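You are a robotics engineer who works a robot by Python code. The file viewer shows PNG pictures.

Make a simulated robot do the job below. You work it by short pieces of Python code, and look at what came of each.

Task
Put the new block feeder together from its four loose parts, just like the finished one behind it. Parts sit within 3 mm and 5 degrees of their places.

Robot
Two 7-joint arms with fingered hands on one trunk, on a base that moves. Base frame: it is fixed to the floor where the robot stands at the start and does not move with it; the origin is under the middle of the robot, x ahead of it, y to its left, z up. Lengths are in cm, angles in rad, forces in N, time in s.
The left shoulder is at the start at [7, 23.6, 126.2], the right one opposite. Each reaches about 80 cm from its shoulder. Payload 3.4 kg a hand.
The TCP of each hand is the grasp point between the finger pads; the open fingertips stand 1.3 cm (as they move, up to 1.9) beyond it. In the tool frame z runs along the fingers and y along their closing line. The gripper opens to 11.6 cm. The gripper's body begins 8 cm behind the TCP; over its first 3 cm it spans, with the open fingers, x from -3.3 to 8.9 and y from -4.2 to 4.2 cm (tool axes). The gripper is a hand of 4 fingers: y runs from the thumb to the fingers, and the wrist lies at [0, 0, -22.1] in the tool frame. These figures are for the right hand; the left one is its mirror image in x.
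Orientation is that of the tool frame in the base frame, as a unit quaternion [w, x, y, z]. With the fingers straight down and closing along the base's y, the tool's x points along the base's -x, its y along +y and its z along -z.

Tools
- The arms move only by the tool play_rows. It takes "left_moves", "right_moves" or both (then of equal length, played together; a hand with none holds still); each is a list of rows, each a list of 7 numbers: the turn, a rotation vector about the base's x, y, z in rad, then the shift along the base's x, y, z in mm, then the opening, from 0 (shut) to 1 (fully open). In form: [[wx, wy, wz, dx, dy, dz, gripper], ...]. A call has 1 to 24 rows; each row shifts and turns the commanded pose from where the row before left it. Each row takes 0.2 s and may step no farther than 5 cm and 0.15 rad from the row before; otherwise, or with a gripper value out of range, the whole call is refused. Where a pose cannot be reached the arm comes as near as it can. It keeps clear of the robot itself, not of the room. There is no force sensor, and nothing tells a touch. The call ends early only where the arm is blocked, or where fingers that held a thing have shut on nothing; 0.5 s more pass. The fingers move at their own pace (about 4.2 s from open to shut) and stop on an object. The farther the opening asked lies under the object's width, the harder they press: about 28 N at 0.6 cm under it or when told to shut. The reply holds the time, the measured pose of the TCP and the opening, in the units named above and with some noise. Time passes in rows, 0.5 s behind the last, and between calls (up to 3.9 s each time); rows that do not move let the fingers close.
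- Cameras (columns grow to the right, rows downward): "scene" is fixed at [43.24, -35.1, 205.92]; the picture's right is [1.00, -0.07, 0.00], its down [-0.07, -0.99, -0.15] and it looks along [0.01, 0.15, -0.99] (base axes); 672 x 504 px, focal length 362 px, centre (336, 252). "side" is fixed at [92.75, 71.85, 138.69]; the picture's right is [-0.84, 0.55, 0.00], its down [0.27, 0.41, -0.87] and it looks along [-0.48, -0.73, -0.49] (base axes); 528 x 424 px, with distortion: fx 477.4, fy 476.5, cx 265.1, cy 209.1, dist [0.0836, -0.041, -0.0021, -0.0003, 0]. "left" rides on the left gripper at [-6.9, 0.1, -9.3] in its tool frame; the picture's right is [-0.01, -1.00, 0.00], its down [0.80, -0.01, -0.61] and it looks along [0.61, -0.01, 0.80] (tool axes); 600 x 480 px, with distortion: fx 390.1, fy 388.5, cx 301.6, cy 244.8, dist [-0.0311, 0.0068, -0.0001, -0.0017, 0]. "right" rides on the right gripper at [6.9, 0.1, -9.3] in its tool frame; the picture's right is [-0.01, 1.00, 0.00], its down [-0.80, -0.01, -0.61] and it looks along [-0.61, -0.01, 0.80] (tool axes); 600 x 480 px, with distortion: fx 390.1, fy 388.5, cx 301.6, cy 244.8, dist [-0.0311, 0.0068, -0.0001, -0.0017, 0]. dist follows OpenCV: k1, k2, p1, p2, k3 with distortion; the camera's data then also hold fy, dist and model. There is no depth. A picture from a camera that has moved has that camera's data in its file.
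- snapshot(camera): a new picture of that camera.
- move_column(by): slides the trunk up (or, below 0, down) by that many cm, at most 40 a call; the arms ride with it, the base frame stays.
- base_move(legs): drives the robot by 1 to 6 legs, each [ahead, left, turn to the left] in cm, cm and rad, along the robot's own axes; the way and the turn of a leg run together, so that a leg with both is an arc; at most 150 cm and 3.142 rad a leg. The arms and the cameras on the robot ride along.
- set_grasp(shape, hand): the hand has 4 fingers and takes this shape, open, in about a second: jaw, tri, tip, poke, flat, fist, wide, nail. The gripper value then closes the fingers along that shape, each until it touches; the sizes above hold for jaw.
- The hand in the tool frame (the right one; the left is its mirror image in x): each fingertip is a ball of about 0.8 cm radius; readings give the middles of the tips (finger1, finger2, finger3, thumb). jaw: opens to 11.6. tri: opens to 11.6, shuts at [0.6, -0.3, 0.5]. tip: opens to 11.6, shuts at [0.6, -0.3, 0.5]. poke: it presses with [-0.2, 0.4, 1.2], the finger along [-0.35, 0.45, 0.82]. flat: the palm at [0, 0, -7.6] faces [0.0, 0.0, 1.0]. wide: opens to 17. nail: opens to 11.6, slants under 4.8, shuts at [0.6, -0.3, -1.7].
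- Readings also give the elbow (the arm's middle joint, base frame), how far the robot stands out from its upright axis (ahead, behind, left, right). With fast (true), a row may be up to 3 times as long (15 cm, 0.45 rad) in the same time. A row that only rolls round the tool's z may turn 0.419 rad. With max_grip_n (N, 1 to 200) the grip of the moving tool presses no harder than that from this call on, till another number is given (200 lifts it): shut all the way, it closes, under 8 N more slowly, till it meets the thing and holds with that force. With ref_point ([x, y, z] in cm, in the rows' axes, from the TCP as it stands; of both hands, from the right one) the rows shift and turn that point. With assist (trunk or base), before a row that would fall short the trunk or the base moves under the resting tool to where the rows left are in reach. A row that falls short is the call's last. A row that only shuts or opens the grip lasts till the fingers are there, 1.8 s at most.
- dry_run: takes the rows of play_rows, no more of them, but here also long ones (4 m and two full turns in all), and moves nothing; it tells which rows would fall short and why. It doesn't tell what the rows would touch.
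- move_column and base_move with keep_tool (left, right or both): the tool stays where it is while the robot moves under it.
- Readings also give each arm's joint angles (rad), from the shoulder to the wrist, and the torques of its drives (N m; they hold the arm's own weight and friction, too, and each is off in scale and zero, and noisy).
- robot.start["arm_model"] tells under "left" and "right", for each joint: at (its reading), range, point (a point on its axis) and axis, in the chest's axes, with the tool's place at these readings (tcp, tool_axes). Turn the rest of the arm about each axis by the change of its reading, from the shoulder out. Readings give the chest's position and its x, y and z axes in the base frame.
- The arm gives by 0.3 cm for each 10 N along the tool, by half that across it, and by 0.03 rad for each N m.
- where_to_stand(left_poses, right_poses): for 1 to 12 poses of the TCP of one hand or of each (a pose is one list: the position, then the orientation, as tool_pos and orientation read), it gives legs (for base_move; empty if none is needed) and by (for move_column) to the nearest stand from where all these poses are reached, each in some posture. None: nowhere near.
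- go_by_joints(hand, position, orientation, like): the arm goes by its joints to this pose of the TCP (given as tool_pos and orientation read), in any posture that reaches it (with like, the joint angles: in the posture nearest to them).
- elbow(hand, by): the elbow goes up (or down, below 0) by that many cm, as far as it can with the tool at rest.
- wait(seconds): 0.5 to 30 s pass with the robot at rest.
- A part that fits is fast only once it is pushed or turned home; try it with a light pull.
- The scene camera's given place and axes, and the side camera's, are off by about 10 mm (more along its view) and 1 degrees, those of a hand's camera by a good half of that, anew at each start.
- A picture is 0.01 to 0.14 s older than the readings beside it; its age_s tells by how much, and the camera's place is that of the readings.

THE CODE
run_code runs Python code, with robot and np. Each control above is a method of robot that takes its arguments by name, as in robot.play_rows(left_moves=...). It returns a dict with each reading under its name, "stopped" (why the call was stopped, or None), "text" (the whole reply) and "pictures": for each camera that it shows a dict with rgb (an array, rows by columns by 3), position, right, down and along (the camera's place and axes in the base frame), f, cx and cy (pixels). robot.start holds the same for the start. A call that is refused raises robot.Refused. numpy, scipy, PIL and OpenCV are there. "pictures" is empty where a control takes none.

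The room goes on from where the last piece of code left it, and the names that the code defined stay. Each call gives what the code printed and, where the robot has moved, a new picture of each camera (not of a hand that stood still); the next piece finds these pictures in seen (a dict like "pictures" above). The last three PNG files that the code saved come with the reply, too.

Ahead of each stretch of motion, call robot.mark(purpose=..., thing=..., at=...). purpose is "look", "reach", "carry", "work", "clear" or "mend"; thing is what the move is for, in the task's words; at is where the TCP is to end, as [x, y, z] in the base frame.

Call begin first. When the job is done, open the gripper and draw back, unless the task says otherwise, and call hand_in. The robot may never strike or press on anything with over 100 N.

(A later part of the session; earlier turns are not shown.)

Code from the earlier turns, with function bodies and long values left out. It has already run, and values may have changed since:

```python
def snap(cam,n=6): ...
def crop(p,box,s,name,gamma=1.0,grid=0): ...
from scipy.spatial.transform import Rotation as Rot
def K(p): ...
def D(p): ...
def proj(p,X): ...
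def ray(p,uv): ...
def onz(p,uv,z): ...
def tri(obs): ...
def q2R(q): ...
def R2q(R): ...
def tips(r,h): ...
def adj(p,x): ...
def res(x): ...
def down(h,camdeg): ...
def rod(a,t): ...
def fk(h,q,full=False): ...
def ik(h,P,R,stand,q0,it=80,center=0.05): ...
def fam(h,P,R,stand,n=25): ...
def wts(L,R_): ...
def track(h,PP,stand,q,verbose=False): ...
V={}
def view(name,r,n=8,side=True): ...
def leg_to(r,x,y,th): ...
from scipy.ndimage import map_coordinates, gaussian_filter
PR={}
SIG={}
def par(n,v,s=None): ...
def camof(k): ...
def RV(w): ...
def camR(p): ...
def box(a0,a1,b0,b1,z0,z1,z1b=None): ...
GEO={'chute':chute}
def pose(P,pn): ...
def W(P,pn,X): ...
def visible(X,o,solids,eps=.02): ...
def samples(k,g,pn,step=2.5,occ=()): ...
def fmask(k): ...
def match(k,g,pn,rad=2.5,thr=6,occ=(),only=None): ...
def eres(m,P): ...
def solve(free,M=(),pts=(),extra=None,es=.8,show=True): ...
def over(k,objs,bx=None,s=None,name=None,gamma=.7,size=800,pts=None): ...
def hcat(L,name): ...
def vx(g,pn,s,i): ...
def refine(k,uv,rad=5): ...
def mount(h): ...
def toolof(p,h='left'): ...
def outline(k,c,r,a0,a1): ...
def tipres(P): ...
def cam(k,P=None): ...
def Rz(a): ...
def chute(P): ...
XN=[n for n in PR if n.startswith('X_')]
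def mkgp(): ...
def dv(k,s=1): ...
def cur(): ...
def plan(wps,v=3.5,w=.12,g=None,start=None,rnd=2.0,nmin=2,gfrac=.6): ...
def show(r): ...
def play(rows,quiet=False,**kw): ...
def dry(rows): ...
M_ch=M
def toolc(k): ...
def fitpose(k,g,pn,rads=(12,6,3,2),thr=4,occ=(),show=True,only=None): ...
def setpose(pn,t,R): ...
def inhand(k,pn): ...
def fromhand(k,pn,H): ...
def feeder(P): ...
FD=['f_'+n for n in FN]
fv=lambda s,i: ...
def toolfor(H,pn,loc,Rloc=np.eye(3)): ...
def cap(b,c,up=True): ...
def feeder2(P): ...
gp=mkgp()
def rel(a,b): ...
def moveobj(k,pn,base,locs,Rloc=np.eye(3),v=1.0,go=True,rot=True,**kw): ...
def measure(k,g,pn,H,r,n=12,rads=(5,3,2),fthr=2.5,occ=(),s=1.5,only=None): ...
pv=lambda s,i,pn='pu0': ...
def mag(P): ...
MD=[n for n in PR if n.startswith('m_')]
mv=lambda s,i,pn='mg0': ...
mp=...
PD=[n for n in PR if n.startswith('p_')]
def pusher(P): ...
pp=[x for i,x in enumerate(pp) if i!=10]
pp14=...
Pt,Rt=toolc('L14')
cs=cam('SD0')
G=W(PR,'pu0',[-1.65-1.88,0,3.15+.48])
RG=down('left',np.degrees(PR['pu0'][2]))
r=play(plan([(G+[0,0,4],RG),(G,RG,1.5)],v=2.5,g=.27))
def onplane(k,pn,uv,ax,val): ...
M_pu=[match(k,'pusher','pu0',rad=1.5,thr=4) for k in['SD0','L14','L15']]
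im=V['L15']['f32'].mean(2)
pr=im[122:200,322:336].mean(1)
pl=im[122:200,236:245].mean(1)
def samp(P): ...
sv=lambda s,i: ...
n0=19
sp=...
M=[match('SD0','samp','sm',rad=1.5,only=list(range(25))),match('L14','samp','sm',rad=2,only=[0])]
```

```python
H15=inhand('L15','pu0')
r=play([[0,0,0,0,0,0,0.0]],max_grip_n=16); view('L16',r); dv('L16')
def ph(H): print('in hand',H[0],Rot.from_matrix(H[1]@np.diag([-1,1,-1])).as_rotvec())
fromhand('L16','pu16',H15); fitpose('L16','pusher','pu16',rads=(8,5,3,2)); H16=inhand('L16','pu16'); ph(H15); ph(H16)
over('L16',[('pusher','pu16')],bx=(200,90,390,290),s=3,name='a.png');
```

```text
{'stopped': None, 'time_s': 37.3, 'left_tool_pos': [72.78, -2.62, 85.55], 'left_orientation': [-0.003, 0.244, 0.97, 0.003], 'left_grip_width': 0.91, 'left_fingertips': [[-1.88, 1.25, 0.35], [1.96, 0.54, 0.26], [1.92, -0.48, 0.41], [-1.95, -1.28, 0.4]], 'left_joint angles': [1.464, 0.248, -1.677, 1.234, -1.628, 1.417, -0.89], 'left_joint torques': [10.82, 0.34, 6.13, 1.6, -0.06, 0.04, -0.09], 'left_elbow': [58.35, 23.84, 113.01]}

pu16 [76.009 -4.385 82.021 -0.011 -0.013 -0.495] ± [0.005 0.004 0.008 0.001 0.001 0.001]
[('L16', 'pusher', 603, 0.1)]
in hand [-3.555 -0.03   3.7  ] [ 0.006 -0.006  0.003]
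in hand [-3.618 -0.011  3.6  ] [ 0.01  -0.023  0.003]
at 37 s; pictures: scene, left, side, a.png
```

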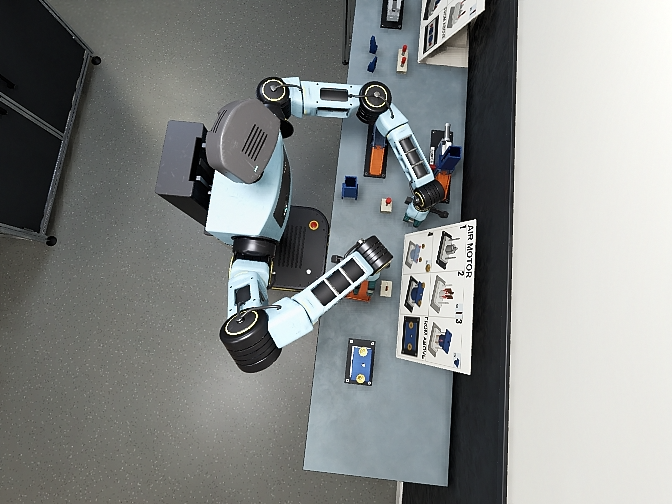

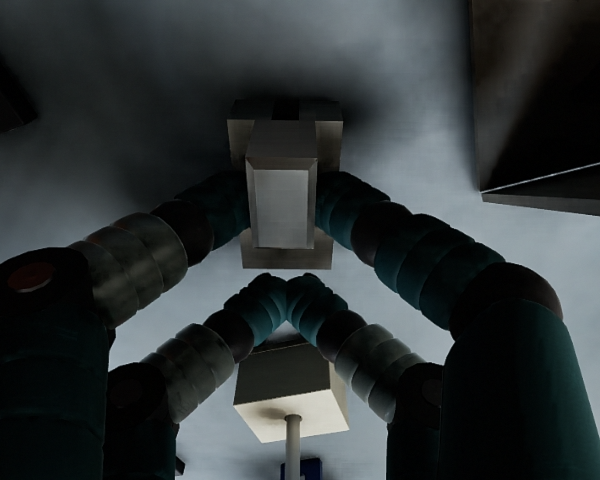

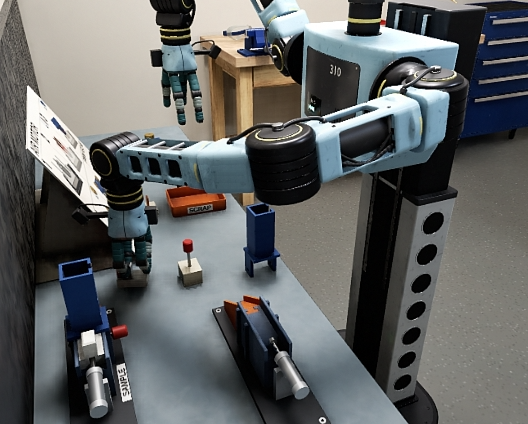

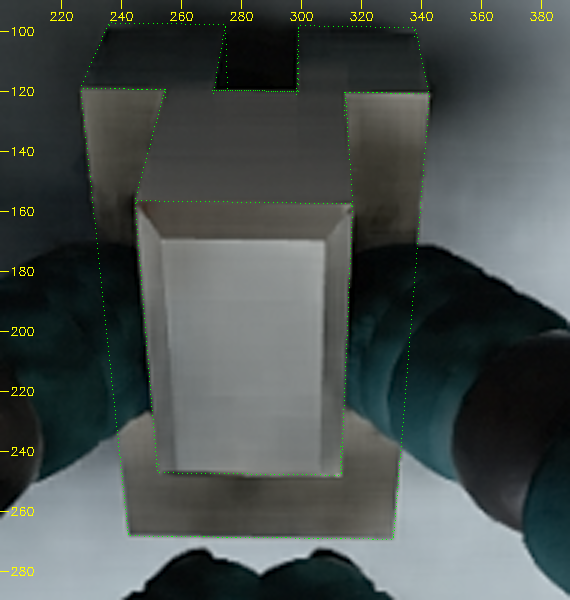

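```python
P_,R_=cur()
robot.mark(purpose='carry',thing='white pusher of the block feeder',at=toolfor(H16,'fd',[10.15,0,6.2])[0].tolist())
r=play(plan([(P_+[0,0,2],R_,2),(P_+[-.5,1.5,11],R_)],v=3)); view('L17',r); dv('L17')
fromhand('L17','pu17',H16); fitpose('L17','pusher','pu17',rads=(8,5,3,2)); H17=inhand('L17','pu17'); ph(H17)
over('L17',[('pusher','pu17')],bx=(200,90,390,290),s=3,name='a.png');
```

```text
{'stopped': None, 'time_s': 39.3, 'left_tool_pos': [72.34, -1.12, 96.56], 'left_orientation': [0.0, 0.243, 0.97, 0.003], 'left_grip_width': 0.92, 'left_fingertips': [[-1.88, 1.25, 0.35], [1.96, 0.54, 0.26], [1.92, -0.48, 0.41], [-1.95, -1.28, 0.4]], 'left_joint angles': [1.635, 0.335, -1.573, 1.361, -1.52, 1.604, -0.859], 'left_joint torques': [10.87, 0.94, 6.23, 0.86, 0.04, 0.15, -0.09], 'left_elbow': [58.4, 26.14, 118.15]}

pu17 [75.326 -2.848 93.001 -0.02  -0.017 -0.495] ± [0.005 0.004 0.008 0.001 0.001 0.001]
[('L17', 'pusher', 615, 0.13)]
in hand [-3.623 -0.018  3.595] [ 0.013 -0.026  0.002]
at 39 s; pictures: scene, left, side, a.png
```

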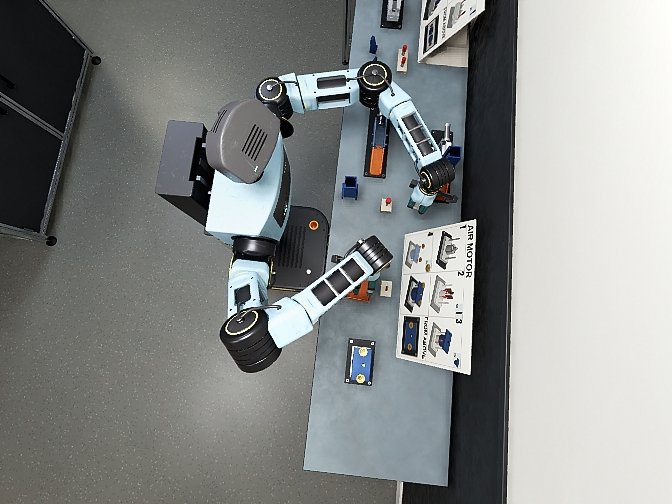

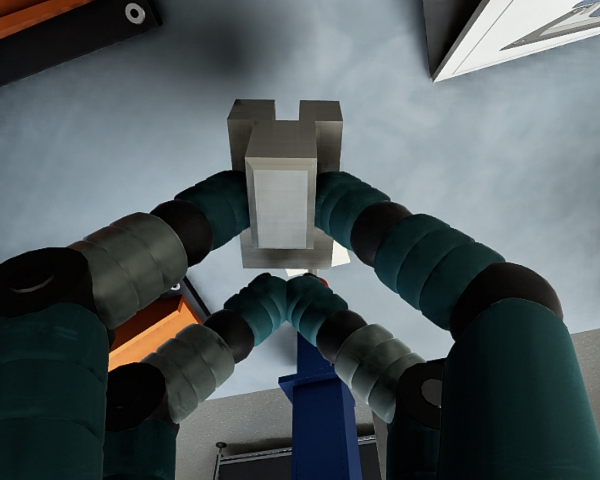

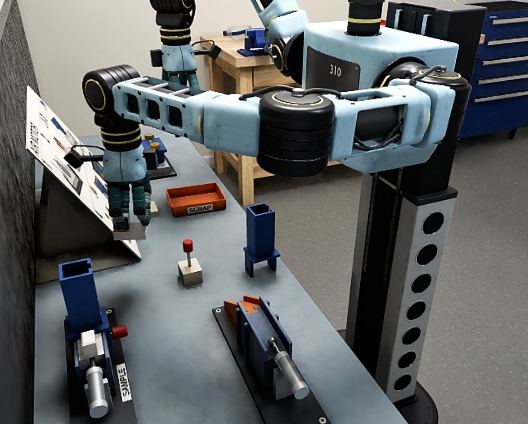

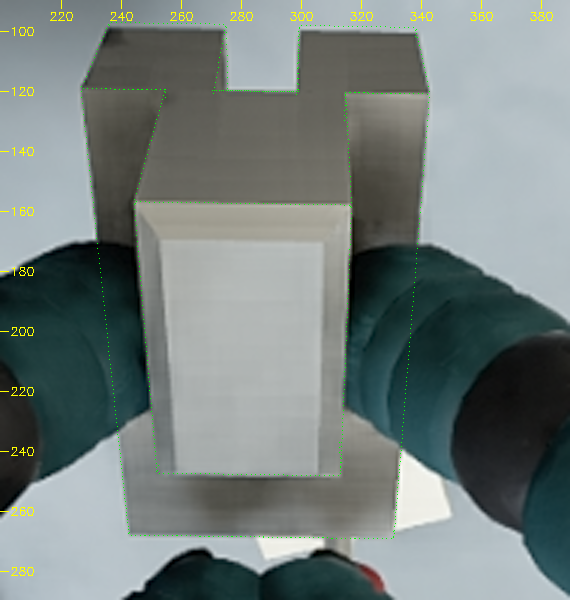

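```python
w1=toolfor(H17,'fd',[5,-1,11.5]); w2=toolfor(H17,'fd',[8.0,0,10])
rows=plan([w1,w2+(1.5,)],w=.14); dry(rows)
r=play(rows)
H18=measure('L18','pusher','pu18',H17,r,occ=[('chute','chuteF')])
hcat([over('L18',[('feeder','fd'),('pusher','pu18')],bx=(190,0,390,200),s=4,gamma=.6),crop(V['L18'],(250,0,330,100),8,None,.7,10)],'a.png')
```

```text
17 every row is in reach
left fingertips at the last pose, as now bent (base frame): [[62.7, 27.8, 95.3], [62.8, 23.9, 95.5], [63.8, 23.8, 95.4], [65.3, 27.3, 95.3]]
{'stopped': None, 'time_s': 43.3, 'left_tool_pos': [63.8, 25.9, 95.73], 'left_orientation': [-0.013, -0.639, 0.769, -0.003], 'left_grip_width': 0.92, 'left_fingertips': [[-1.88, 1.25, 0.35], [1.96, 0.54, 0.26], [1.92, -0.48, 0.41], [-1.95, -1.28, 0.4]], 'left_joint angles': [1.614, 1.377, -1.566, 2.138, -1.513, 1.599, 0.756], 'left_joint torques': [5.44, 0.0, 6.13, 0.94, -0.05, 0.24, -0.06], 'left_elbow': [43.6, 49.11, 116.87]}

d_L18 [-0.087 -0.064 -0.125 -0.002  0.    -0.   ] ± [0.01  0.019 0.014 0.001 0.001 0.001]
[('L18', 'feeder', 557, 0.15)]
in hand [-3.619 -0.026  3.598] [ 0.016 -0.025  0.003] rel [ 8.105 -0.008 10.01 ] [-0.004  0.002 -0.001]
at 43 s; pictures: scene, left, side, a.png
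```

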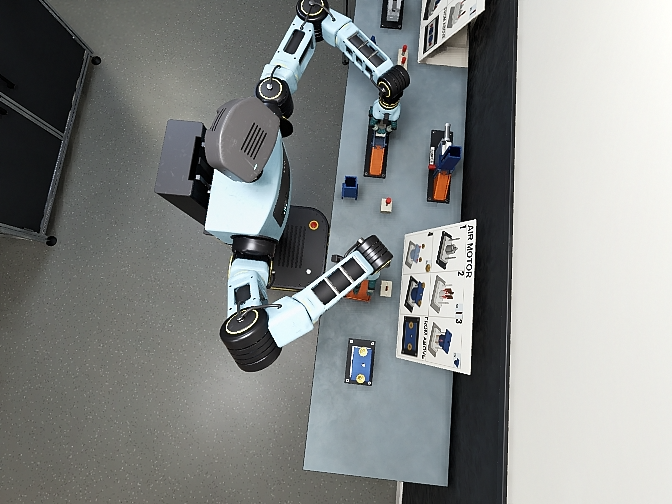

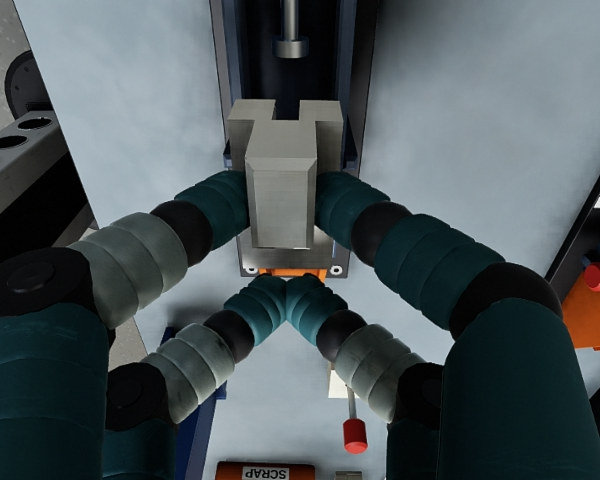

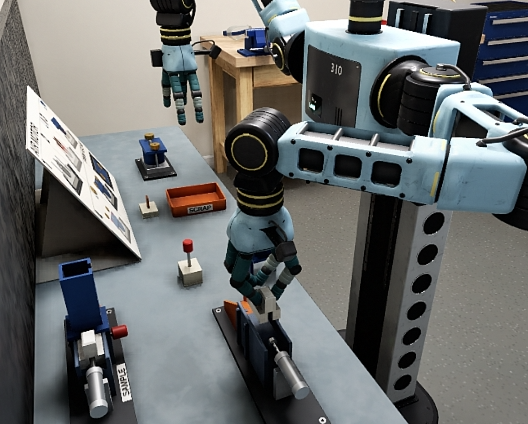

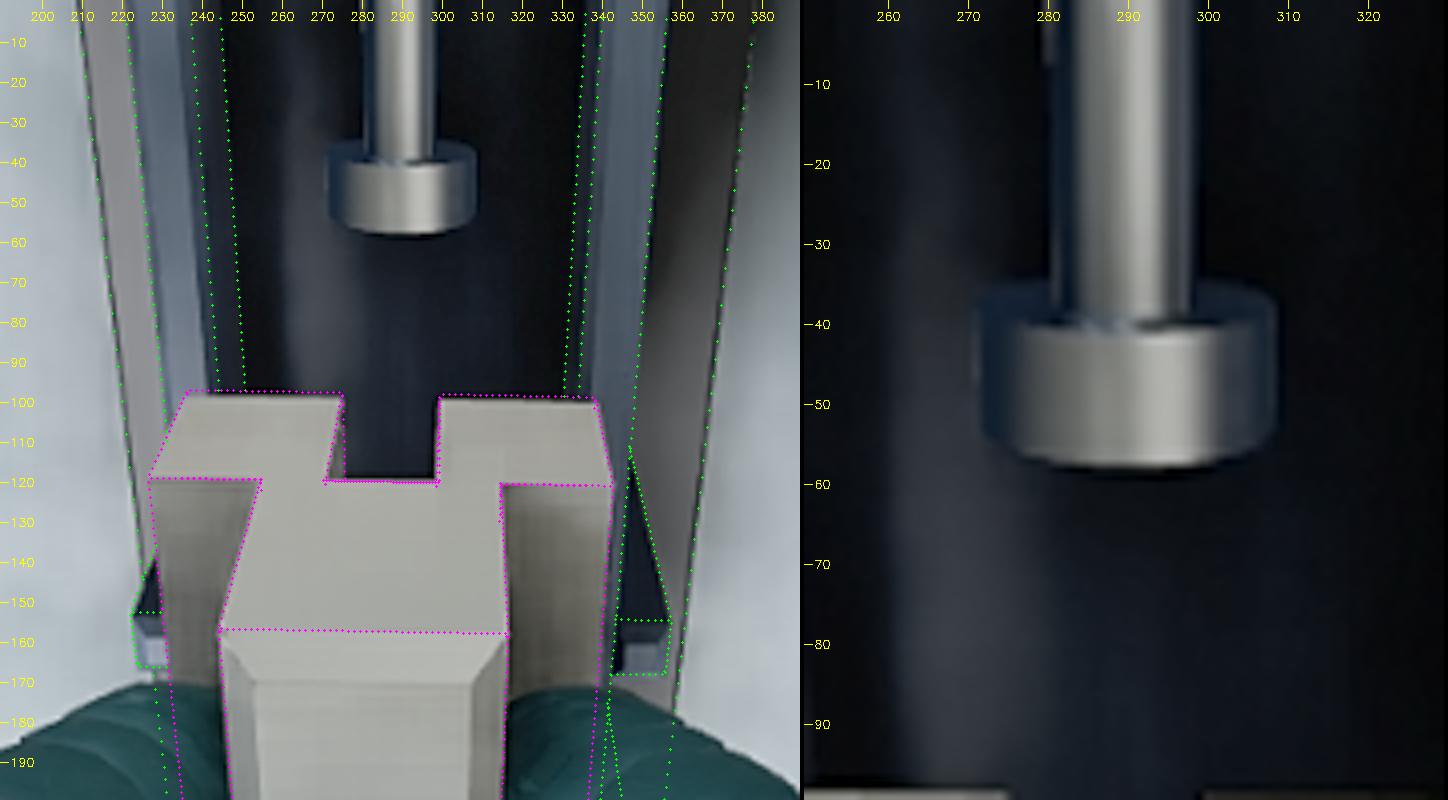

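```python
import time
par('p_ch',.1,.1); PD.append('p_ch'); PD.remove('p_sh')
def pusher(P):
    L,W,h,k1,kw,kh,sw,c=[P['p_'+n] for n in 'L W h k1 kw kh sw ch'.split()]; kb=box(-k1,0,-kw,kw,h,kh); sh=h-.002
    return np.array([box(-L,-.5,-W,W,h-.3,h),kb,box(-L,0,-W,-sw,c,h),box(-L,0,sw,W,c,h),box(-L,-1.4,-sw,sw,c,h),cap(kb,.2)])
GEO['pusher']=pusher
M_pu=[match(k,'pusher',pn,rad=2,thr=4) for k,pn in[('SD0','pu0'),('L14','pu0'),('L15','pu0'),('L17','pu17'),('L18','pu18')]]; solve(PD+['pu0','pu17','pu18','d_L14','d_L15'],M_pu)
H18=inhand('L18','pu18'); ph(H18)
dv('L12');dv('L13')
for k in['L12','L13']:
    for rad in(4,2): solve(['d_'+k],[match(k,'feeder','fd',rad=rad,thr=3,occ=[('chute','chuteF')])],show=False)
M_fd=[match('L7','feeder','fd',rad=1.5),match('SD0','feeder','fd',rad=1.5)]+[match(k,'feeder','fd',rad=2,thr=3,occ=o) for k,o in[('L8',[('chute','chute8')]),('L9',[('chute','chute9')]),('L11',[('chute','chute11')]),('L12',[('chute','chuteF')]),('L13',[('chute','chuteF')]),('L18',[('chute','chuteF'),('pusher','pu18')])]]
t0=time.time()
solve(['cal_left','cal_side','cal_scene']+XN+FD+['zt','chute0','fd','tipr','tipo']+['d_'+k for k in 'L2 L3 L4 L7 L8 L9 L11 L12 L13 L18'.split()],M_ch+M_fd,pts=gp,extra=tipres); print(time.time()-t0)
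fromhand('L18','pu18',H18); fitpose('L18','pusher','pu18',rads=(3,2),show=False); H18=inhand('L18','pu18'); print(rel('fd','pu18'))
for z in(7.7,7.8): print(onplane('L18','fd',(289.5,58),2,z),onplane('L18','fd',(289.5,41),2,z))
print(onplane('L18','fd',(270.6,40),2,7.1),onplane('L18','fd',(308.8,40),2,7.1),onplane('L18','fd',(280.3,25),2,7.1),onplane('L18','fd',(298.8,25),2,7.1))
M=[match('SD0','samp','sm',rad=1.5,only=list(range(25))),match('L14','samp','sm',rad=2,only=[0]),match('L17','samp','sm',rad=2,only=[0])]; solve(['sm','s_pa'],M)
```

```text
p_L=5.390±0.015; p_W=1.561±0.004; p_h=1.800±0.031; p_k1=2.611±0.008; p_kw=0.807±0.003; p_kh=4.061±0.028; p_sw=0.371±0.004; p_ch=0.130±0.035
pu0 [75.887 -4.371 -0.496] ± [0.025 0.033 0.001]
pu17 [75.329 -2.85  93.035 -0.021 -0.018 -0.496] ± [0.01  0.008 0.03  0.001 0.001 0.001]
pu18 [64.243 29.352 92.    -0.001 -0.004  1.385] ± [0.005 0.012 0.03  0.001 0.001 0.001]
d_L14 [-0.004 -0.    -0.011 -0.    -0.    -0.   ] ± [0.034 0.032 0.043 0.001 0.001 0.001]
d_L15 [ 0.033  0.05   0.029  0.     0.    -0.   ] ± [0.034 0.028 0.029 0.001 0.001 0.001]
[('SD0', 'pusher', 81, 0.13), ('L14', 'pusher', 308, 0.11), ('L15', 'pusher', 624, 0.11), ('L17', 'pusher', 448, 0.1), ('L18', 'pusher', 433, 0.13)]
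in hand [-3.631 -0.027  3.554] [ 0.016 -0.027  0.003]
f_p0=8.131±0.016; f_p1=19.158±0.999; f_pw=3.959±0.008; f_pt=0.914±0.034; f_L=10.969±0.053; f_W=2.097±0.004; f_t=0.504±0.001; f_hf=6.302±0.028; f_hw=8.100±0.026; f_sl=0.558±0.004; f_sn=0.541±0.004; f_sw=1.032±0.004; f_sd=1.237±0.003; f_sb=2.792±0.039; f_r1=1.546±0.004; f_r2=4.449±0.019; f_rw=0.604±0.002; f_rp=0.599±0.003; f_rh=7.747±0.027; zt=81.945±0.015; tipr=0.793±0.017
cal_left [ 0.452 -0.612  0.392  0.004  0.002  0.002] ± [0.015 0.015 0.022 0.001 0.001 0.001]
cal_side [-0.123  0.26   0.556  0.011 -0.002 -0.   ] ± [0.129 0.144 0.116 0.002 0.001 0.001]
cal_scene [ 0.185 -0.897 -0.891  0.023  0.002  0.012] ± [0.396 0.348 0.249 0.003 0.003 0.002]
chute0 [ 44.874 -73.739  -1.08 ] ± [0.011 0.01  0.001]
fd [62.792 21.367  1.386] ± [0.024 0.026 0.001]
tipo [0.045 0.019] ± [0.017 0.027]
d_L2 [ 0.032  0.007 -0.002 -0.     0.     0.   ] ± [0.032 0.037 0.041 0.001 0.001 0.001]
d_L3 [ 0.028 -0.009 -0.028  0.     0.     0.   ] ± [0.027 0.031 0.038 0.001 0.001 0.001]
d_L4 [-0.038  0.04   0.027 -0.     0.001  0.   ] ± [0.015 0.019 0.023 0.001 0.001 0.001]
d_L7 [ 0.01   0.047  0.015  0.001  0.001 -0.   ] ± [0.036 0.028 0.032 0.001 0.001 0.001]
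d_L8 [ 0.082  0.006 -0.037  0.     0.002  0.001] ± [0.022 0.022 0.021 0.001 0.001 0.001]
d_L9 [-0.041  0.001 -0.01  -0.002  0.003  0.001] ± [0.022 0.023 0.022 0.001 0.001 0.001]
d_L11 [-0.007 -0.018 -0.024 -0.001  0.002  0.001] ± [0.022 0.023 0.022 0.001 0.001 0.001]
d_L12 [-0.013 -0.039  0.031  0.001 -0.004 -0.001] ± [0.023 0.024 0.025 0.001 0.001 0.001]
d_L13 [ 0.001 -0.038  0.043  0.    -0.004 -0.002] ± [0.023 0.024 0.025 0.001 0.001 0.001]
d_L18 [-0.07   0.051 -0.068  0.     0.002  0.   ] ± [0.026 0.032 0.031 0.001 0.001 0.001]
[('L2', 'chute', 145, 0.08), ('L3', 'chute', 198, 0.11), ('R1', 'chute', 194, 0.14), ('R2', 'chute', 148, 0.16), ('L4', 'chute', 730, 0.08), ('L7', 'feeder', 679, 0.15), ('SD0', 'feeder', 343, 0.21), ('L8', 'feeder', 517, 0.1), ('L9', 'feeder', 489, 0.09), ('L11', 'feeder', 784, 0.1), ('L12', 'feeder', 469, 0.26), ('L13', 'feeder', 477, 0.26), ('L18', 'feeder', 551, 0.13)]
19.15487265586853
(array([ 8.019, -0.01 , 10.074]), array([-0.003, -0.002, -0.   ]))
[ 8.624 -0.007  7.7  ] [ 9.16 -0.01  7.7 ]
[ 8.647 -0.01   7.8  ] [ 9.179 -0.013  7.8  ]
[9.069 0.668 7.1  ] [ 9.089 -0.664  7.1  ] [9.544 0.32  7.1  ] [ 9.553 -0.312  7.1  ]
s_pa=10.037±0.032
sm [84.544 10.103  1.385] ± [0.005 0.007 0.001]
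[('SD0', 'samp', 267, 0.29), ('L14', 'samp', 107, 0.3), ('L17', 'samp', 45, 2.1)]
at 43 s; pictures: none, as the robot has not moved
```

```python
r=moveobj('L18','pu18','fd',[[10.0,0,8.9],[10.0,0,8.45]],v=.9)
H19=measure('L19','pusher','pu19',H18,r,occ=[('chute','chuteF')])
hcat([over('L19',[('feeder','fd'),('pusher','pu19')],bx=(190,0,390,230),s=4,gamma=.6)],'a.png')
```

```text
{'stopped': None, 'time_s': 45.6, 'left_tool_pos': [64.09, 27.56, 94.17], 'left_orientation': [-0.013, -0.639, 0.769, -0.003], 'left_grip_width': 0.9, 'left_fingertips': [[-1.88, 1.25, 0.35], [1.96, 0.54, 0.26], [1.92, -0.48, 0.41], [-1.95, -1.28, 0.4]], 'left_joint angles': [1.58, 1.419, -1.58, 2.117, -1.546, 1.562, 0.693], 'left_joint torques': [5.08, 0.31, 6.28, 1.39, -0.04, 0.17, -0.01], 'left_elbow': [42.57, 49.69, 116.39]}

d_L19 [-0.079 -0.029  0.108  0.     0.003  0.001] ± [0.009 0.014 0.007 0.001 0.001 0.001]
[('L19', 'feeder', 595, 0.14)]
in hand [-3.637 -0.034  3.551] [ 0.013 -0.029  0.002] rel [ 9.882 -0.028  8.496] [-0.002 -0.005 -0.   ]
at 46 s; pictures: scene, left, side, a.png
```

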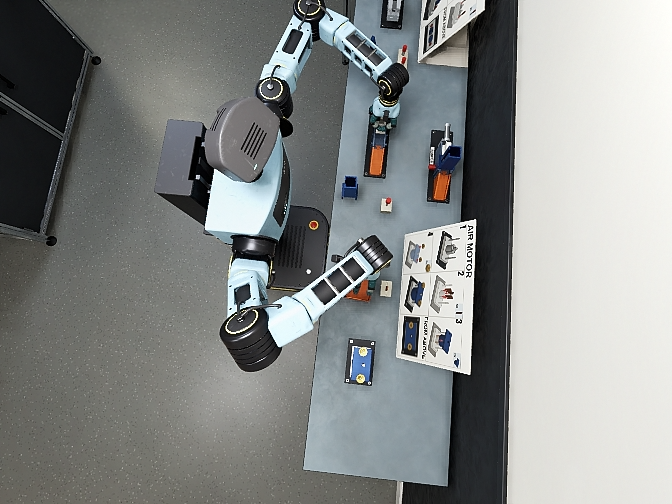

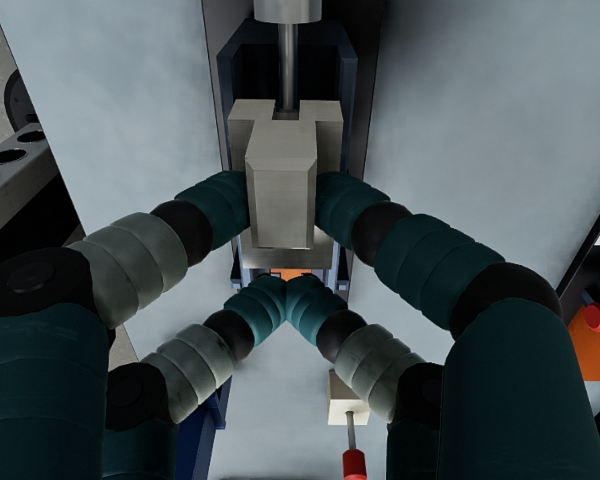

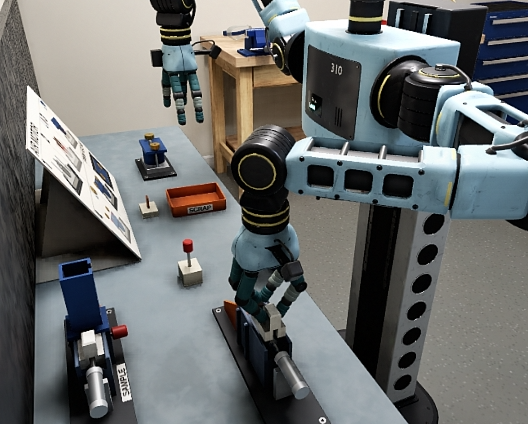

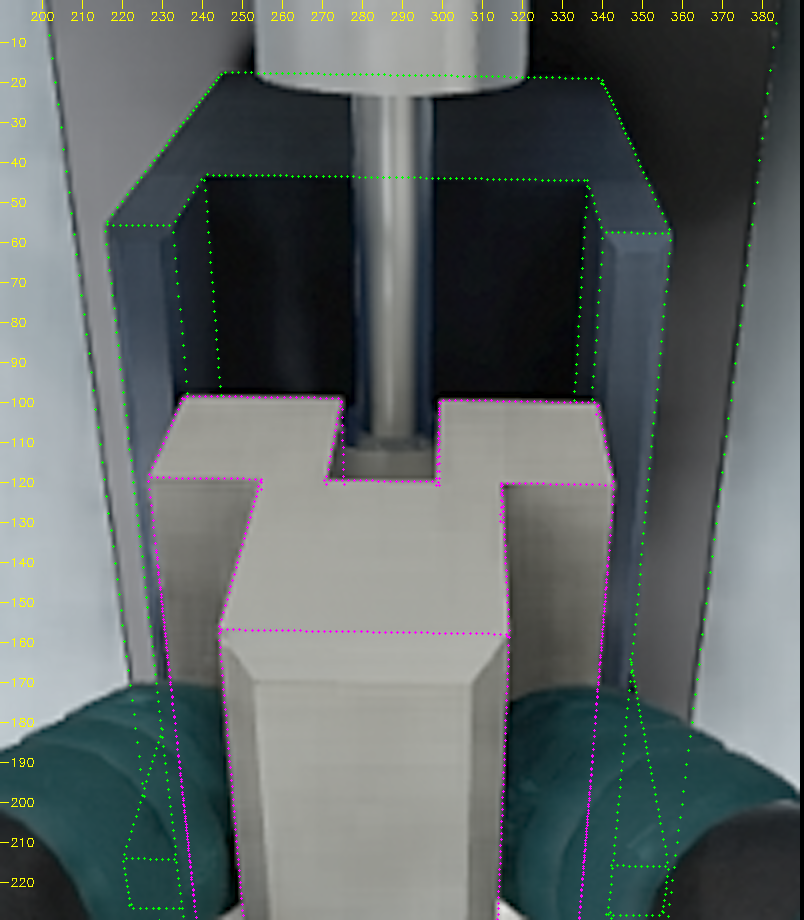

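```python
im=V['L19']['f32'].mean(2); print(np.c_[np.arange(104,118),im[104:118,279:282].mean(1),im[104:118,286:290].mean(1),im[104:118,294:297].mean(1)])
for z in(7.7,7.8,7.9): print(onplane('L19','fd',(287,111.5),2,z),onplane('L18','fd',(289.5,41),2,z))
```

```text
[[104.      8.37   59.979   8.074]
 [105.      7.481  56.111   7.315]
 [106.      7.139  51.667   7.12 ]
 [107.      8.898  49.91    6.287]
 [108.     16.972  50.354  10.556]
 [109.     21.278  37.813  18.315]
 [110.     26.593  29.458  26.704]
 [111.     26.009  29.278  25.861]
 [112.     33.583  33.417  29.556]
 [113.     50.87   47.444  44.944]
 [114.     48.37   49.361  44.056]
 [115.     47.472  48.688  44.296]
 [116.     46.648  48.465  44.787]
 [117.     45.694  48.41   45.685]]
[9.179 0.02  7.7  ] [ 9.16 -0.01  7.7 ]
[9.215 0.016 7.8  ] [ 9.179 -0.013  7.8  ]
[9.25  0.012 7.9  ] [ 9.198 -0.016  7.9  ]
at 46 s; pictures: none, as the robot has not moved
```

```python
r=moveobj('L19','pu19','fd',[[10.0,0,8.25],[10.0,0,7.3]],v=.35,rot=False)
H20=measure('L20','pusher','pu20',H19,r,occ=[('chute','chuteF')])
hcat([over('L20',[('feeder','fd'),('pusher','pu20')],bx=(190,0,390,230),s=3,gamma=.6)],'a.png')
```

```text
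{'stopped': None, 'time_s': 47.0, 'left_tool_pos': [64.0, 27.79, 92.95], 'left_orientation': [-0.013, -0.639, 0.769, -0.003], 'left_grip_width': 0.9, 'left_fingertips': [[-1.88, 1.25, 0.35], [1.96, 0.54, 0.26], [1.92, -0.48, 0.41], [-1.95, -1.28, 0.4]], 'left_joint angles': [1.555, 1.421, -1.593, 2.115, -1.567, 1.534, 0.688], 'left_joint torques': [4.9, 0.39, 6.02, 1.34, -0.09, -0.03, -0.07], 'left_elbow': [42.8, 49.65, 116.06]}

d_L20 [-0.008 -0.135  0.21   0.002 -0.001 -0.   ] ± [0.01  0.015 0.01  0.001 0.001 0.001]
[('L20', 'feeder', 485, 0.47)]
in hand [-3.636 -0.037  3.549] [ 0.014 -0.028  0.003] rel [ 9.93  -0.085  7.06 ] [-0.    -0.004 -0.002]
at 47 s; pictures: scene, left, side, a.png
```

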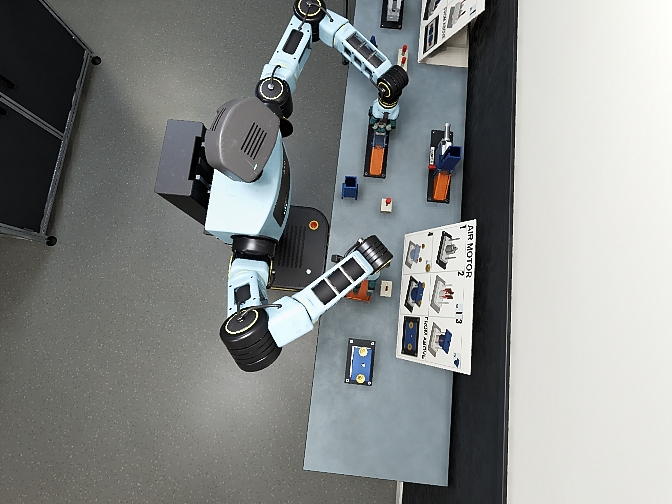

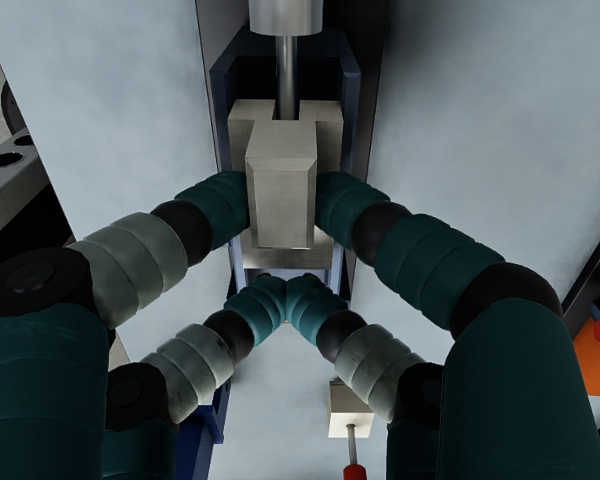

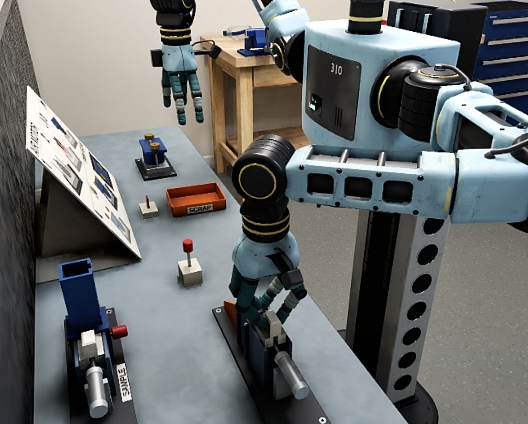

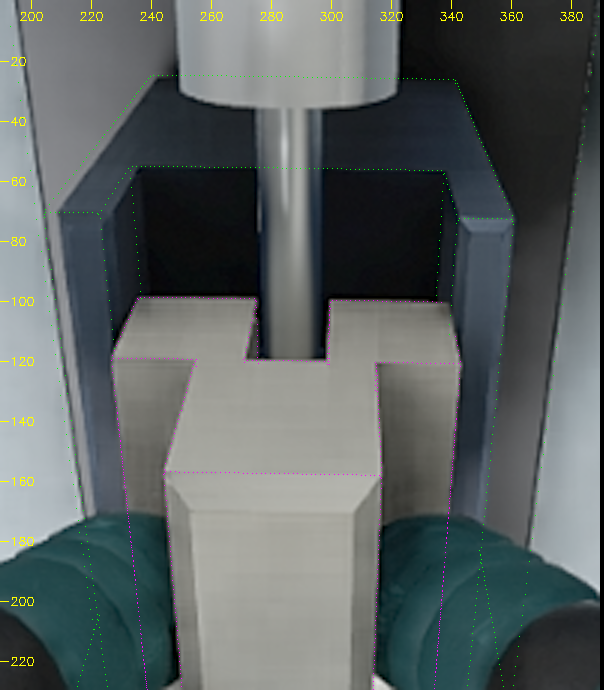

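```python
P_,R_=cur()
r=play(plan([(P_+[0,0,-1.12],R_)],v=.35,start=(P_,R_)))
def measure(k,g,pn,H,r,n=12,rads=(5,3,2),frads=(3,2,2),fthr=2.5,occ=(),s=1.5,only=None):
    if r is not None: view(k,r,n)
    dv(k,s); PR['d_'+k]=np.zeros(6); fromhand(k,pn,H); fitpose(k,g,pn,rads=rads,show=False,occ=[('feeder','fd')]+list(occ),only=only); H=inhand(k,pn)
    for i,rad in enumerate(frads):
        m=match(k,'feeder','fd',rad=rad,thr=fthr,occ=[(g,pn)]+list(occ)); solve(['d_'+k],[m],es=max(.8,rad/3),show=i==len(frads)-1); fromhand(k,pn,H)
    ph(H); print('rel',*rel('fd',pn))
    return H
H21=measure('L21','pusher','pu21',H20,r,occ=[('chute','chuteF')])
V['SD21']=V['L21']['side']
hcat([over('L21',[('feeder','fd'),('pusher','pu21')],bx=(190,0,390,300),s=3,gamma=.6),over('SD21',[('pusher','pu21')],bx=(235,295,305,375),s=10)],'a.png')
```

```text
{'stopped': None, 'time_s': 48.5, 'left_tool_pos': [64.02, 27.94, 91.78], 'left_orientation': [-0.013, -0.639, 0.769, -0.003], 'left_grip_width': 0.9, 'left_fingertips': [[-1.88, 1.25, 0.35], [1.96, 0.54, 0.26], [1.92, -0.48, 0.41], [-1.95, -1.28, 0.4]], 'left_joint angles': [1.532, 1.421, -1.606, 2.114, -1.588, 1.504, 0.688], 'left_joint torques': [5.06, 1.45, 6.15, 1.67, -0.14, 0.02, -0.06], 'left_elbow': [42.34, 49.59, 115.85]}

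d_L21 [ 0.044  0.069  0.017  0.002 -0.005 -0.001] ± [0.009 0.011 0.008 0.001 0.001 0.001]
[('L21', 'feeder', 630, 0.77)]
in hand [-3.634 -0.034  3.554] [ 0.013 -0.028  0.003]
rel [ 9.991 -0.028  6.191] [ 0.005 -0.005 -0.004]
at 49 s; pictures: scene, left, side, a.png
```

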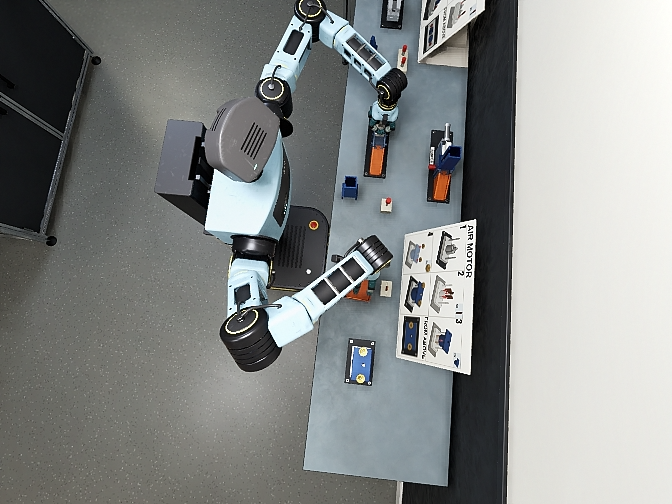

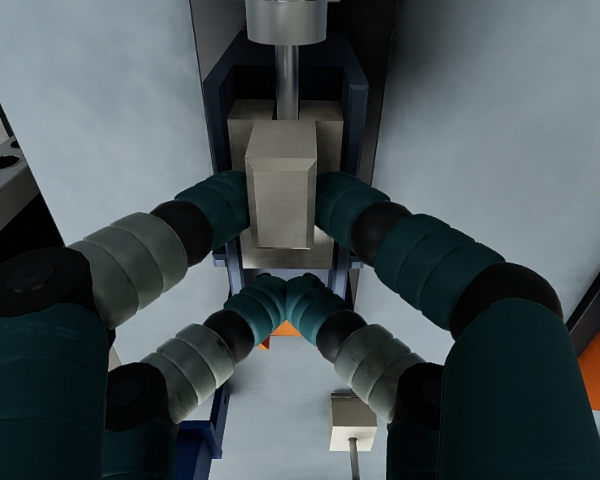

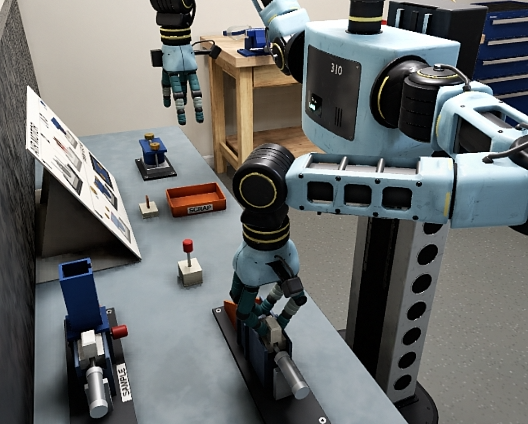

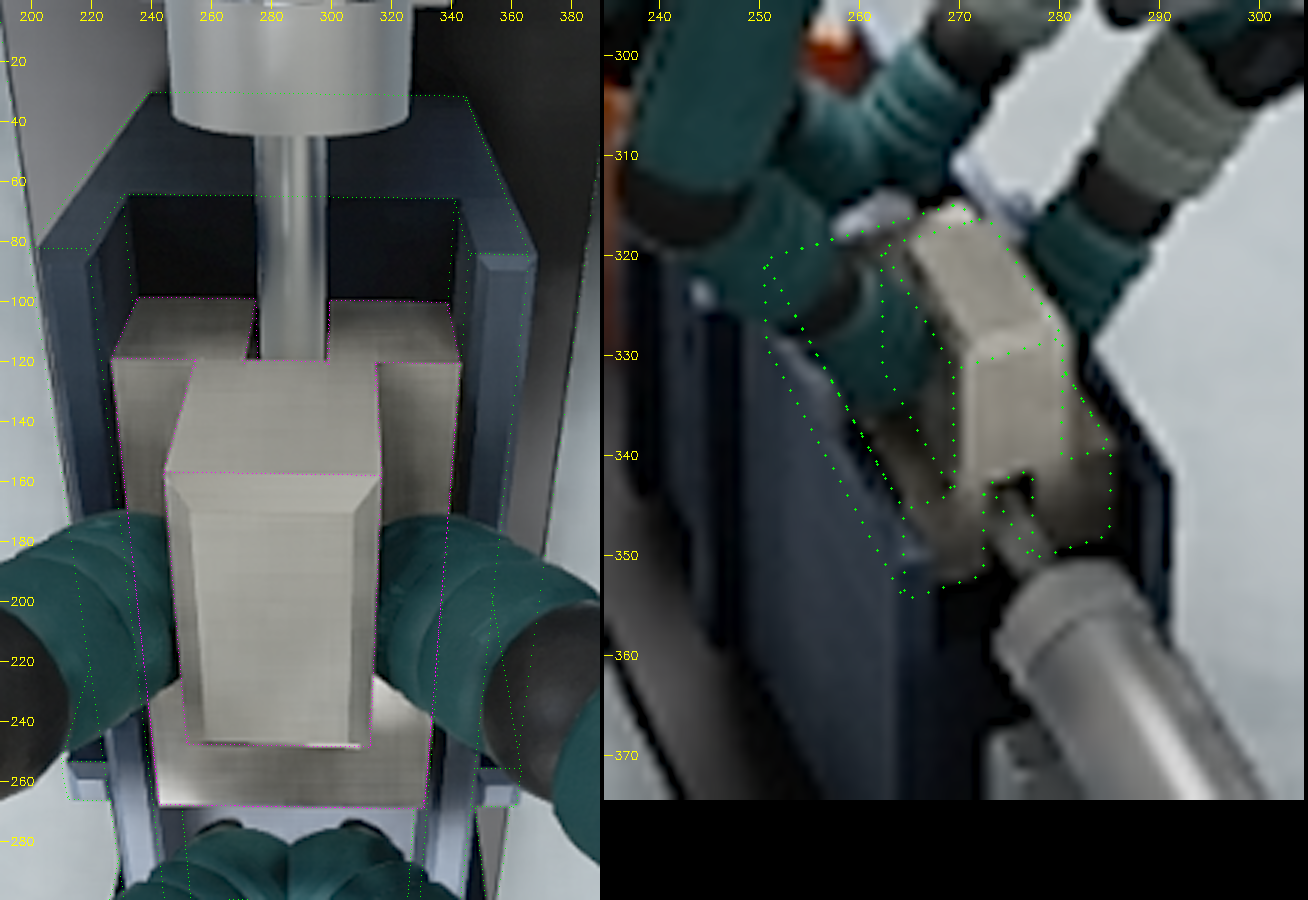

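```python
pts=[('L21',fv(2,6),(203,82.5)),('L21',fv(2,5),(222,83)),('L21',fv(1,6),(349,84)),('L21',fv(1,5),(368.5,84.3)),('L21',fv(12,7),(213.5,267)),('L21',fv(11,4),(363,268))]
SIG['d_L21']=SIG['d_L21']*2
solve(['d_L21'],pts=pts*5,show=False)
for rad in(2,2):
    fromhand('L21','pu21',H21); solve(['d_L21'],[match('L21','feeder','fd',rad=rad,thr=2.5,occ=[('pusher','pu21'),('chute','chuteF')])])
fromhand('L21','pu21',H21); print(rel('fd','pu21'))
over('L21',[('feeder','fd'),('pusher','pu21')],bx=(190,20,390,300),s=3,gamma=.6,name='a.png');
# magazine model refresh
PR['m_fb']=3.1; PR['m_f1']=4.6
mp13=[('L13',mv(4,5),(155.5,441)),('L13',mv(3,4),(174,474)),('L13',mv(0,6),(118.5,292)),('L13',mv(0,4),(217,340)),('L13',mv(0,5),(205.5,292.5))]
solve(MD+['mg0'],pts=mp+mp13,show=False)
crop(V['L13'],(90,250,240,480),4,'b.png',.5,10);
```

```text
d_L21 [-0.123  0.068 -0.005  0.001  0.003  0.003] ± [0.007 0.011 0.006 0.001 0.001 0.001]
[('L21', 'feeder', 607, 0.17)]

d_L21 [-0.121  0.065 -0.004  0.001  0.003  0.002] ± [0.007 0.011 0.006 0.001 0.001 0.001]
[('L21', 'feeder', 603, 0.17)]
(array([9.996, 0.024, 6.209]), array([-0.003, -0.004, -0.002]))
at 49 s; pictures: a.png, b.png
```

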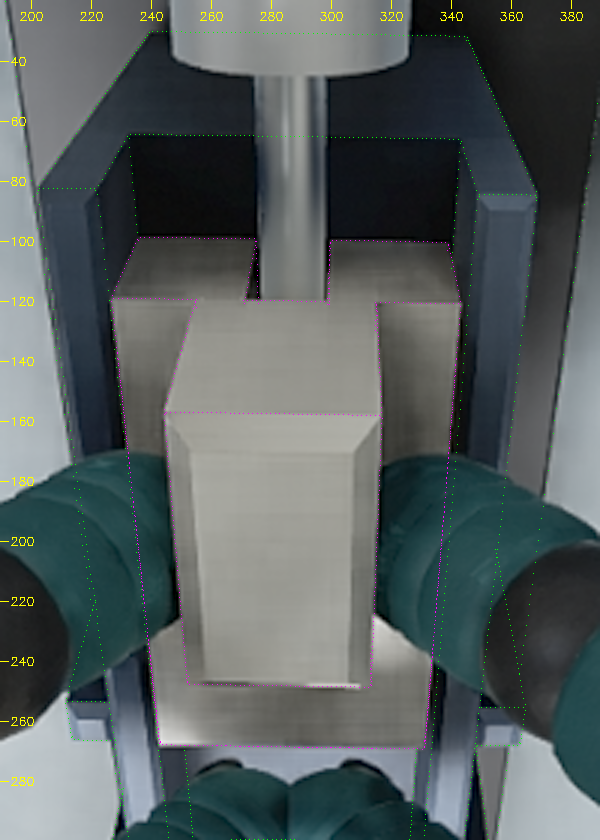

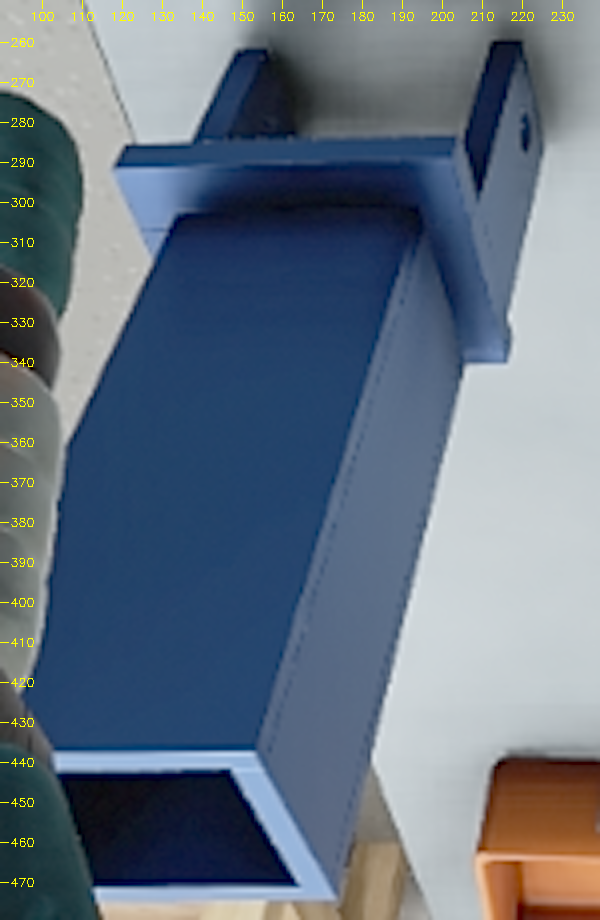

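```python
PR['puF']=PR['pu21'].copy()
def mag(P):
    T,t,H,fa,fa2,fb,f0,f1,la,li,lo,sl,c=[P['m_'+n] for n in 'T t H fa fa2 fb f0 f1 la li lo sl c'.split()]; I=T-t
    return np.array([box(-fa,fa2,-fb,fb,f0,f1),box(-la,la,-lo,-li,c,f0),box(-la,la,li,lo,c,f0),box(-T,-I,-T,T,f1,H),box(I,T,-T,T,f1,H),box(-I,I,-T,-I,f1,H),box(-I,-sl,I,T,f1,H),box(sl,I,I,T,f1,H)])
GEO['mag']=mag; par('m_fa2',2.9,1); par('m_c',0.05,.05); MD=[n for n in PR if n.startswith('m_')]
mp13=[('L13',mv(4,5),(153.5,437.3)),('L13',mv(3,4),(173.3,474.3)),('L13',mv(0,6),(118.3,291.3)),('L13',mv(0,2),(120.5,286)),('L13',mv(0,4),(216.3,340)),('L13',mv(0,5),(202,289)),('L13',mv(0,1),(203.3,283.5)),('L13',mv(1,1),(219.7,260)),('L13',mv(1,2),(212.7,260)),('L13',mv(2,2),(149,262)),('L13',mv(4,1),(194,301)),('L13',mv(4,2),(133.5,303))]
solve(MD+['mg0'],pts=mp+mp13,show=False)
for it in range(2):
    M_mg=[match(k,'mag','mg0',rad=2,thr=3) for k in['L0','SD0','L1','L12','L13','L14']]; solve(MD+['mg0'],M_mg,pts=mp+mp13,show=it==1)
hcat([over(k,[('mag','mg0')],size=700,gamma=.5) for k in['L13','SD0','L14']]+[over('SD0',[('samp','sm')],bx=(55,250,135,380),s=5)],'b.png')
print('hole mag',onplane('L11','mg0',(186.5,420),1,-PR['m_lo']),onplane('L13','mg0',(220.7,282.3),1,-PR['m_lo']),onplane('L1','mg0',(97.3,190),1,-PR['m_lo']))
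print('hole body',onplane('L7','fd',(23.7,85.3),1,-2.1),onplane('L7','fd',(18,85.7),1,-2.1),onplane('L7','fd',(29.5,84),1,-2.1))
```

```text
m_T=2.003±0.003; m_t=0.385±0.008; m_H=14.018±0.004; m_fa=1.871±0.020; m_fb=2.739±0.007; m_f0=4.605±0.014; m_f1=5.182±0.009; m_la=1.430±0.012; m_li=2.136±0.012; m_lo=2.713±0.008; m_sl=0.612±0.027; m_fa2=3.081±0.012; m_c=0.171±0.021
mg0 [51.644  6.942  1.424] ± [0.004 0.005 0.001]
[('L0', 'mag', 50, 0.31), ('SD0', 'mag', 125, 0.27), ('L1', 'mag', 198, 0.64), ('L12', 'mag', 440, 0.31), ('L13', 'mag', 473, 0.23), ('L14', 'mag', 168, 0.4)]
hole mag [ 0.083 -2.713  1.296] [ 0.11  -2.713  1.273] [ 0.35  -2.713  1.139]
hole body [ 3.09  -2.1    4.971] [ 3.358 -2.1    5.124] [ 2.917 -2.1    4.629]
at 49 s; pictures: b.png
```

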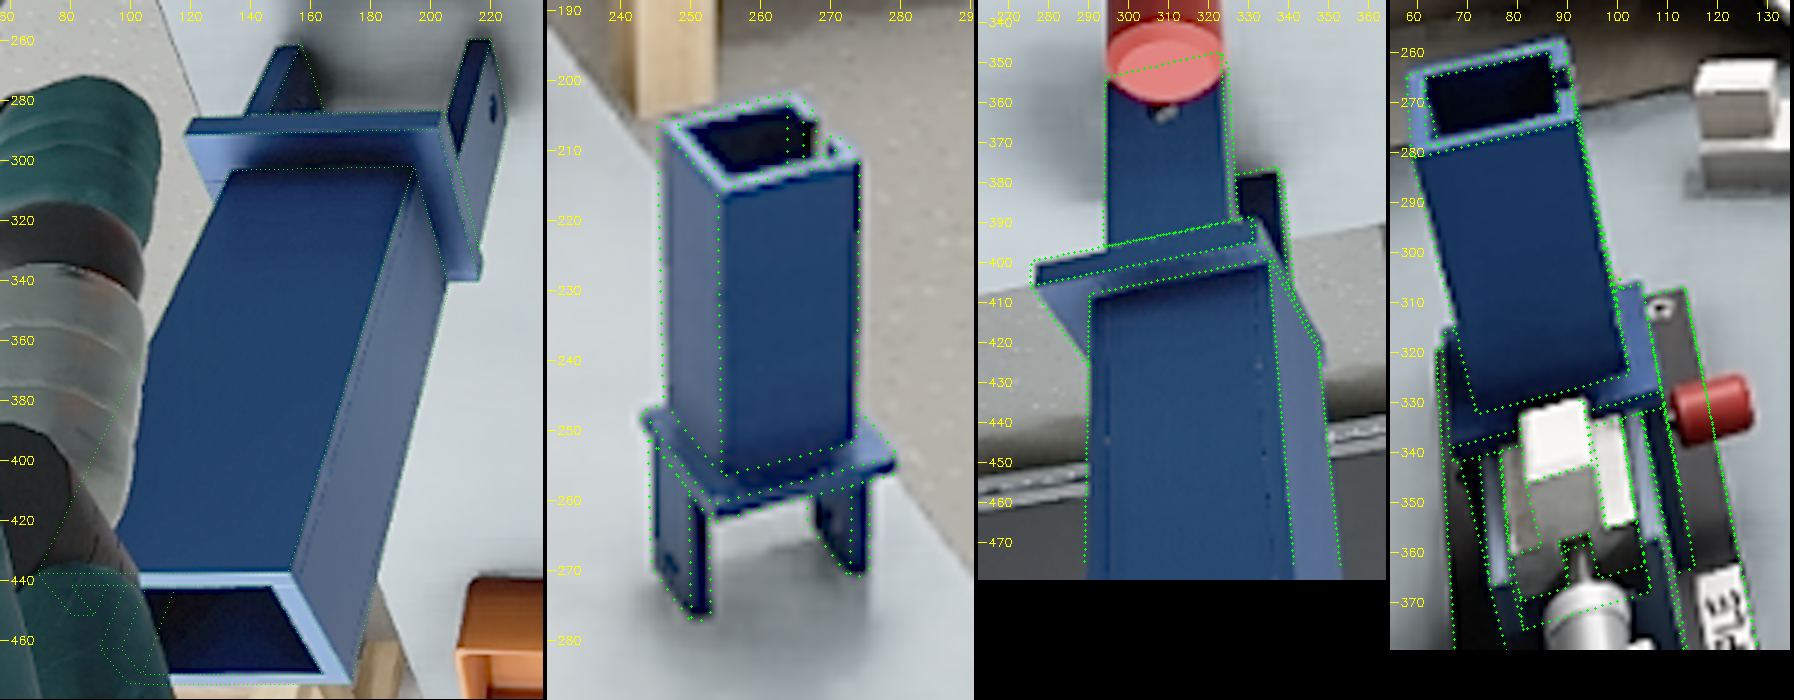

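```python
P_,R_=cur()
robot.mark(purpose='clear',thing='white pusher of the block feeder',at=(P_+[0,0,5]).tolist())
r=play([[0,0,0,0,0,0,.27]],quiet=True)
G=W(PR,'mg0',[0,0,11.5]); RG=down('left',np.degrees(PR['mg0'][2])-90)
rows=plan([(P_+[0,0,4.5],R_,1.5),(P_+[-2,-4,9.5],Rz(-.3)@R_),(G+[0,0,7.5],RG)],w=.14,g=.56,gfrac=.8); dry(rows)
robot.mark(purpose='reach',thing='blue magazine of the block feeder',at=G.tolist())
r=play(rows); view('L22',r); dv('L22'); V['SD22']=V['L22']['side']
hcat([over('L22',[('mag','mg0')],size=700,gamma=.6),over('SD22',[('feeder','fd'),('pusher','puF'),('chute','chuteF')],bx=(210,280,310,400),s=6)],'a.png')
```

```text
15 every row is in reach
left fingertips at the last pose, as now bent (base frame): [[53.9, 9.0, 100.5], [50.1, 9.4, 100.5], [49.4, 5.0, 100.5], [53.2, 4.2, 100.5]]
{'stopped': None, 'time_s': 53.8, 'left_tool_pos': [51.59, 6.79, 100.95], 'left_orientation': [-0.001, 0.071, 0.997, 0.002], 'left_grip_width': 6.32, 'left_fingertips': [[-1.93, 4.0, 0.44], [1.94, 3.94, 0.46], [1.96, -4.07, 0.34], [-1.88, -4.04, 0.43]], 'left_joint angles': [1.745, 0.742, -1.466, 2.34, -1.319, 1.644, 0.077], 'left_joint torques': [6.18, 0.92, 5.3, 0.45, -0.12, 0.08, -0.13], 'left_elbow': [55.26, 37.22, 120.25]}
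at 54 s; pictures: scene, left, side, a.png
```

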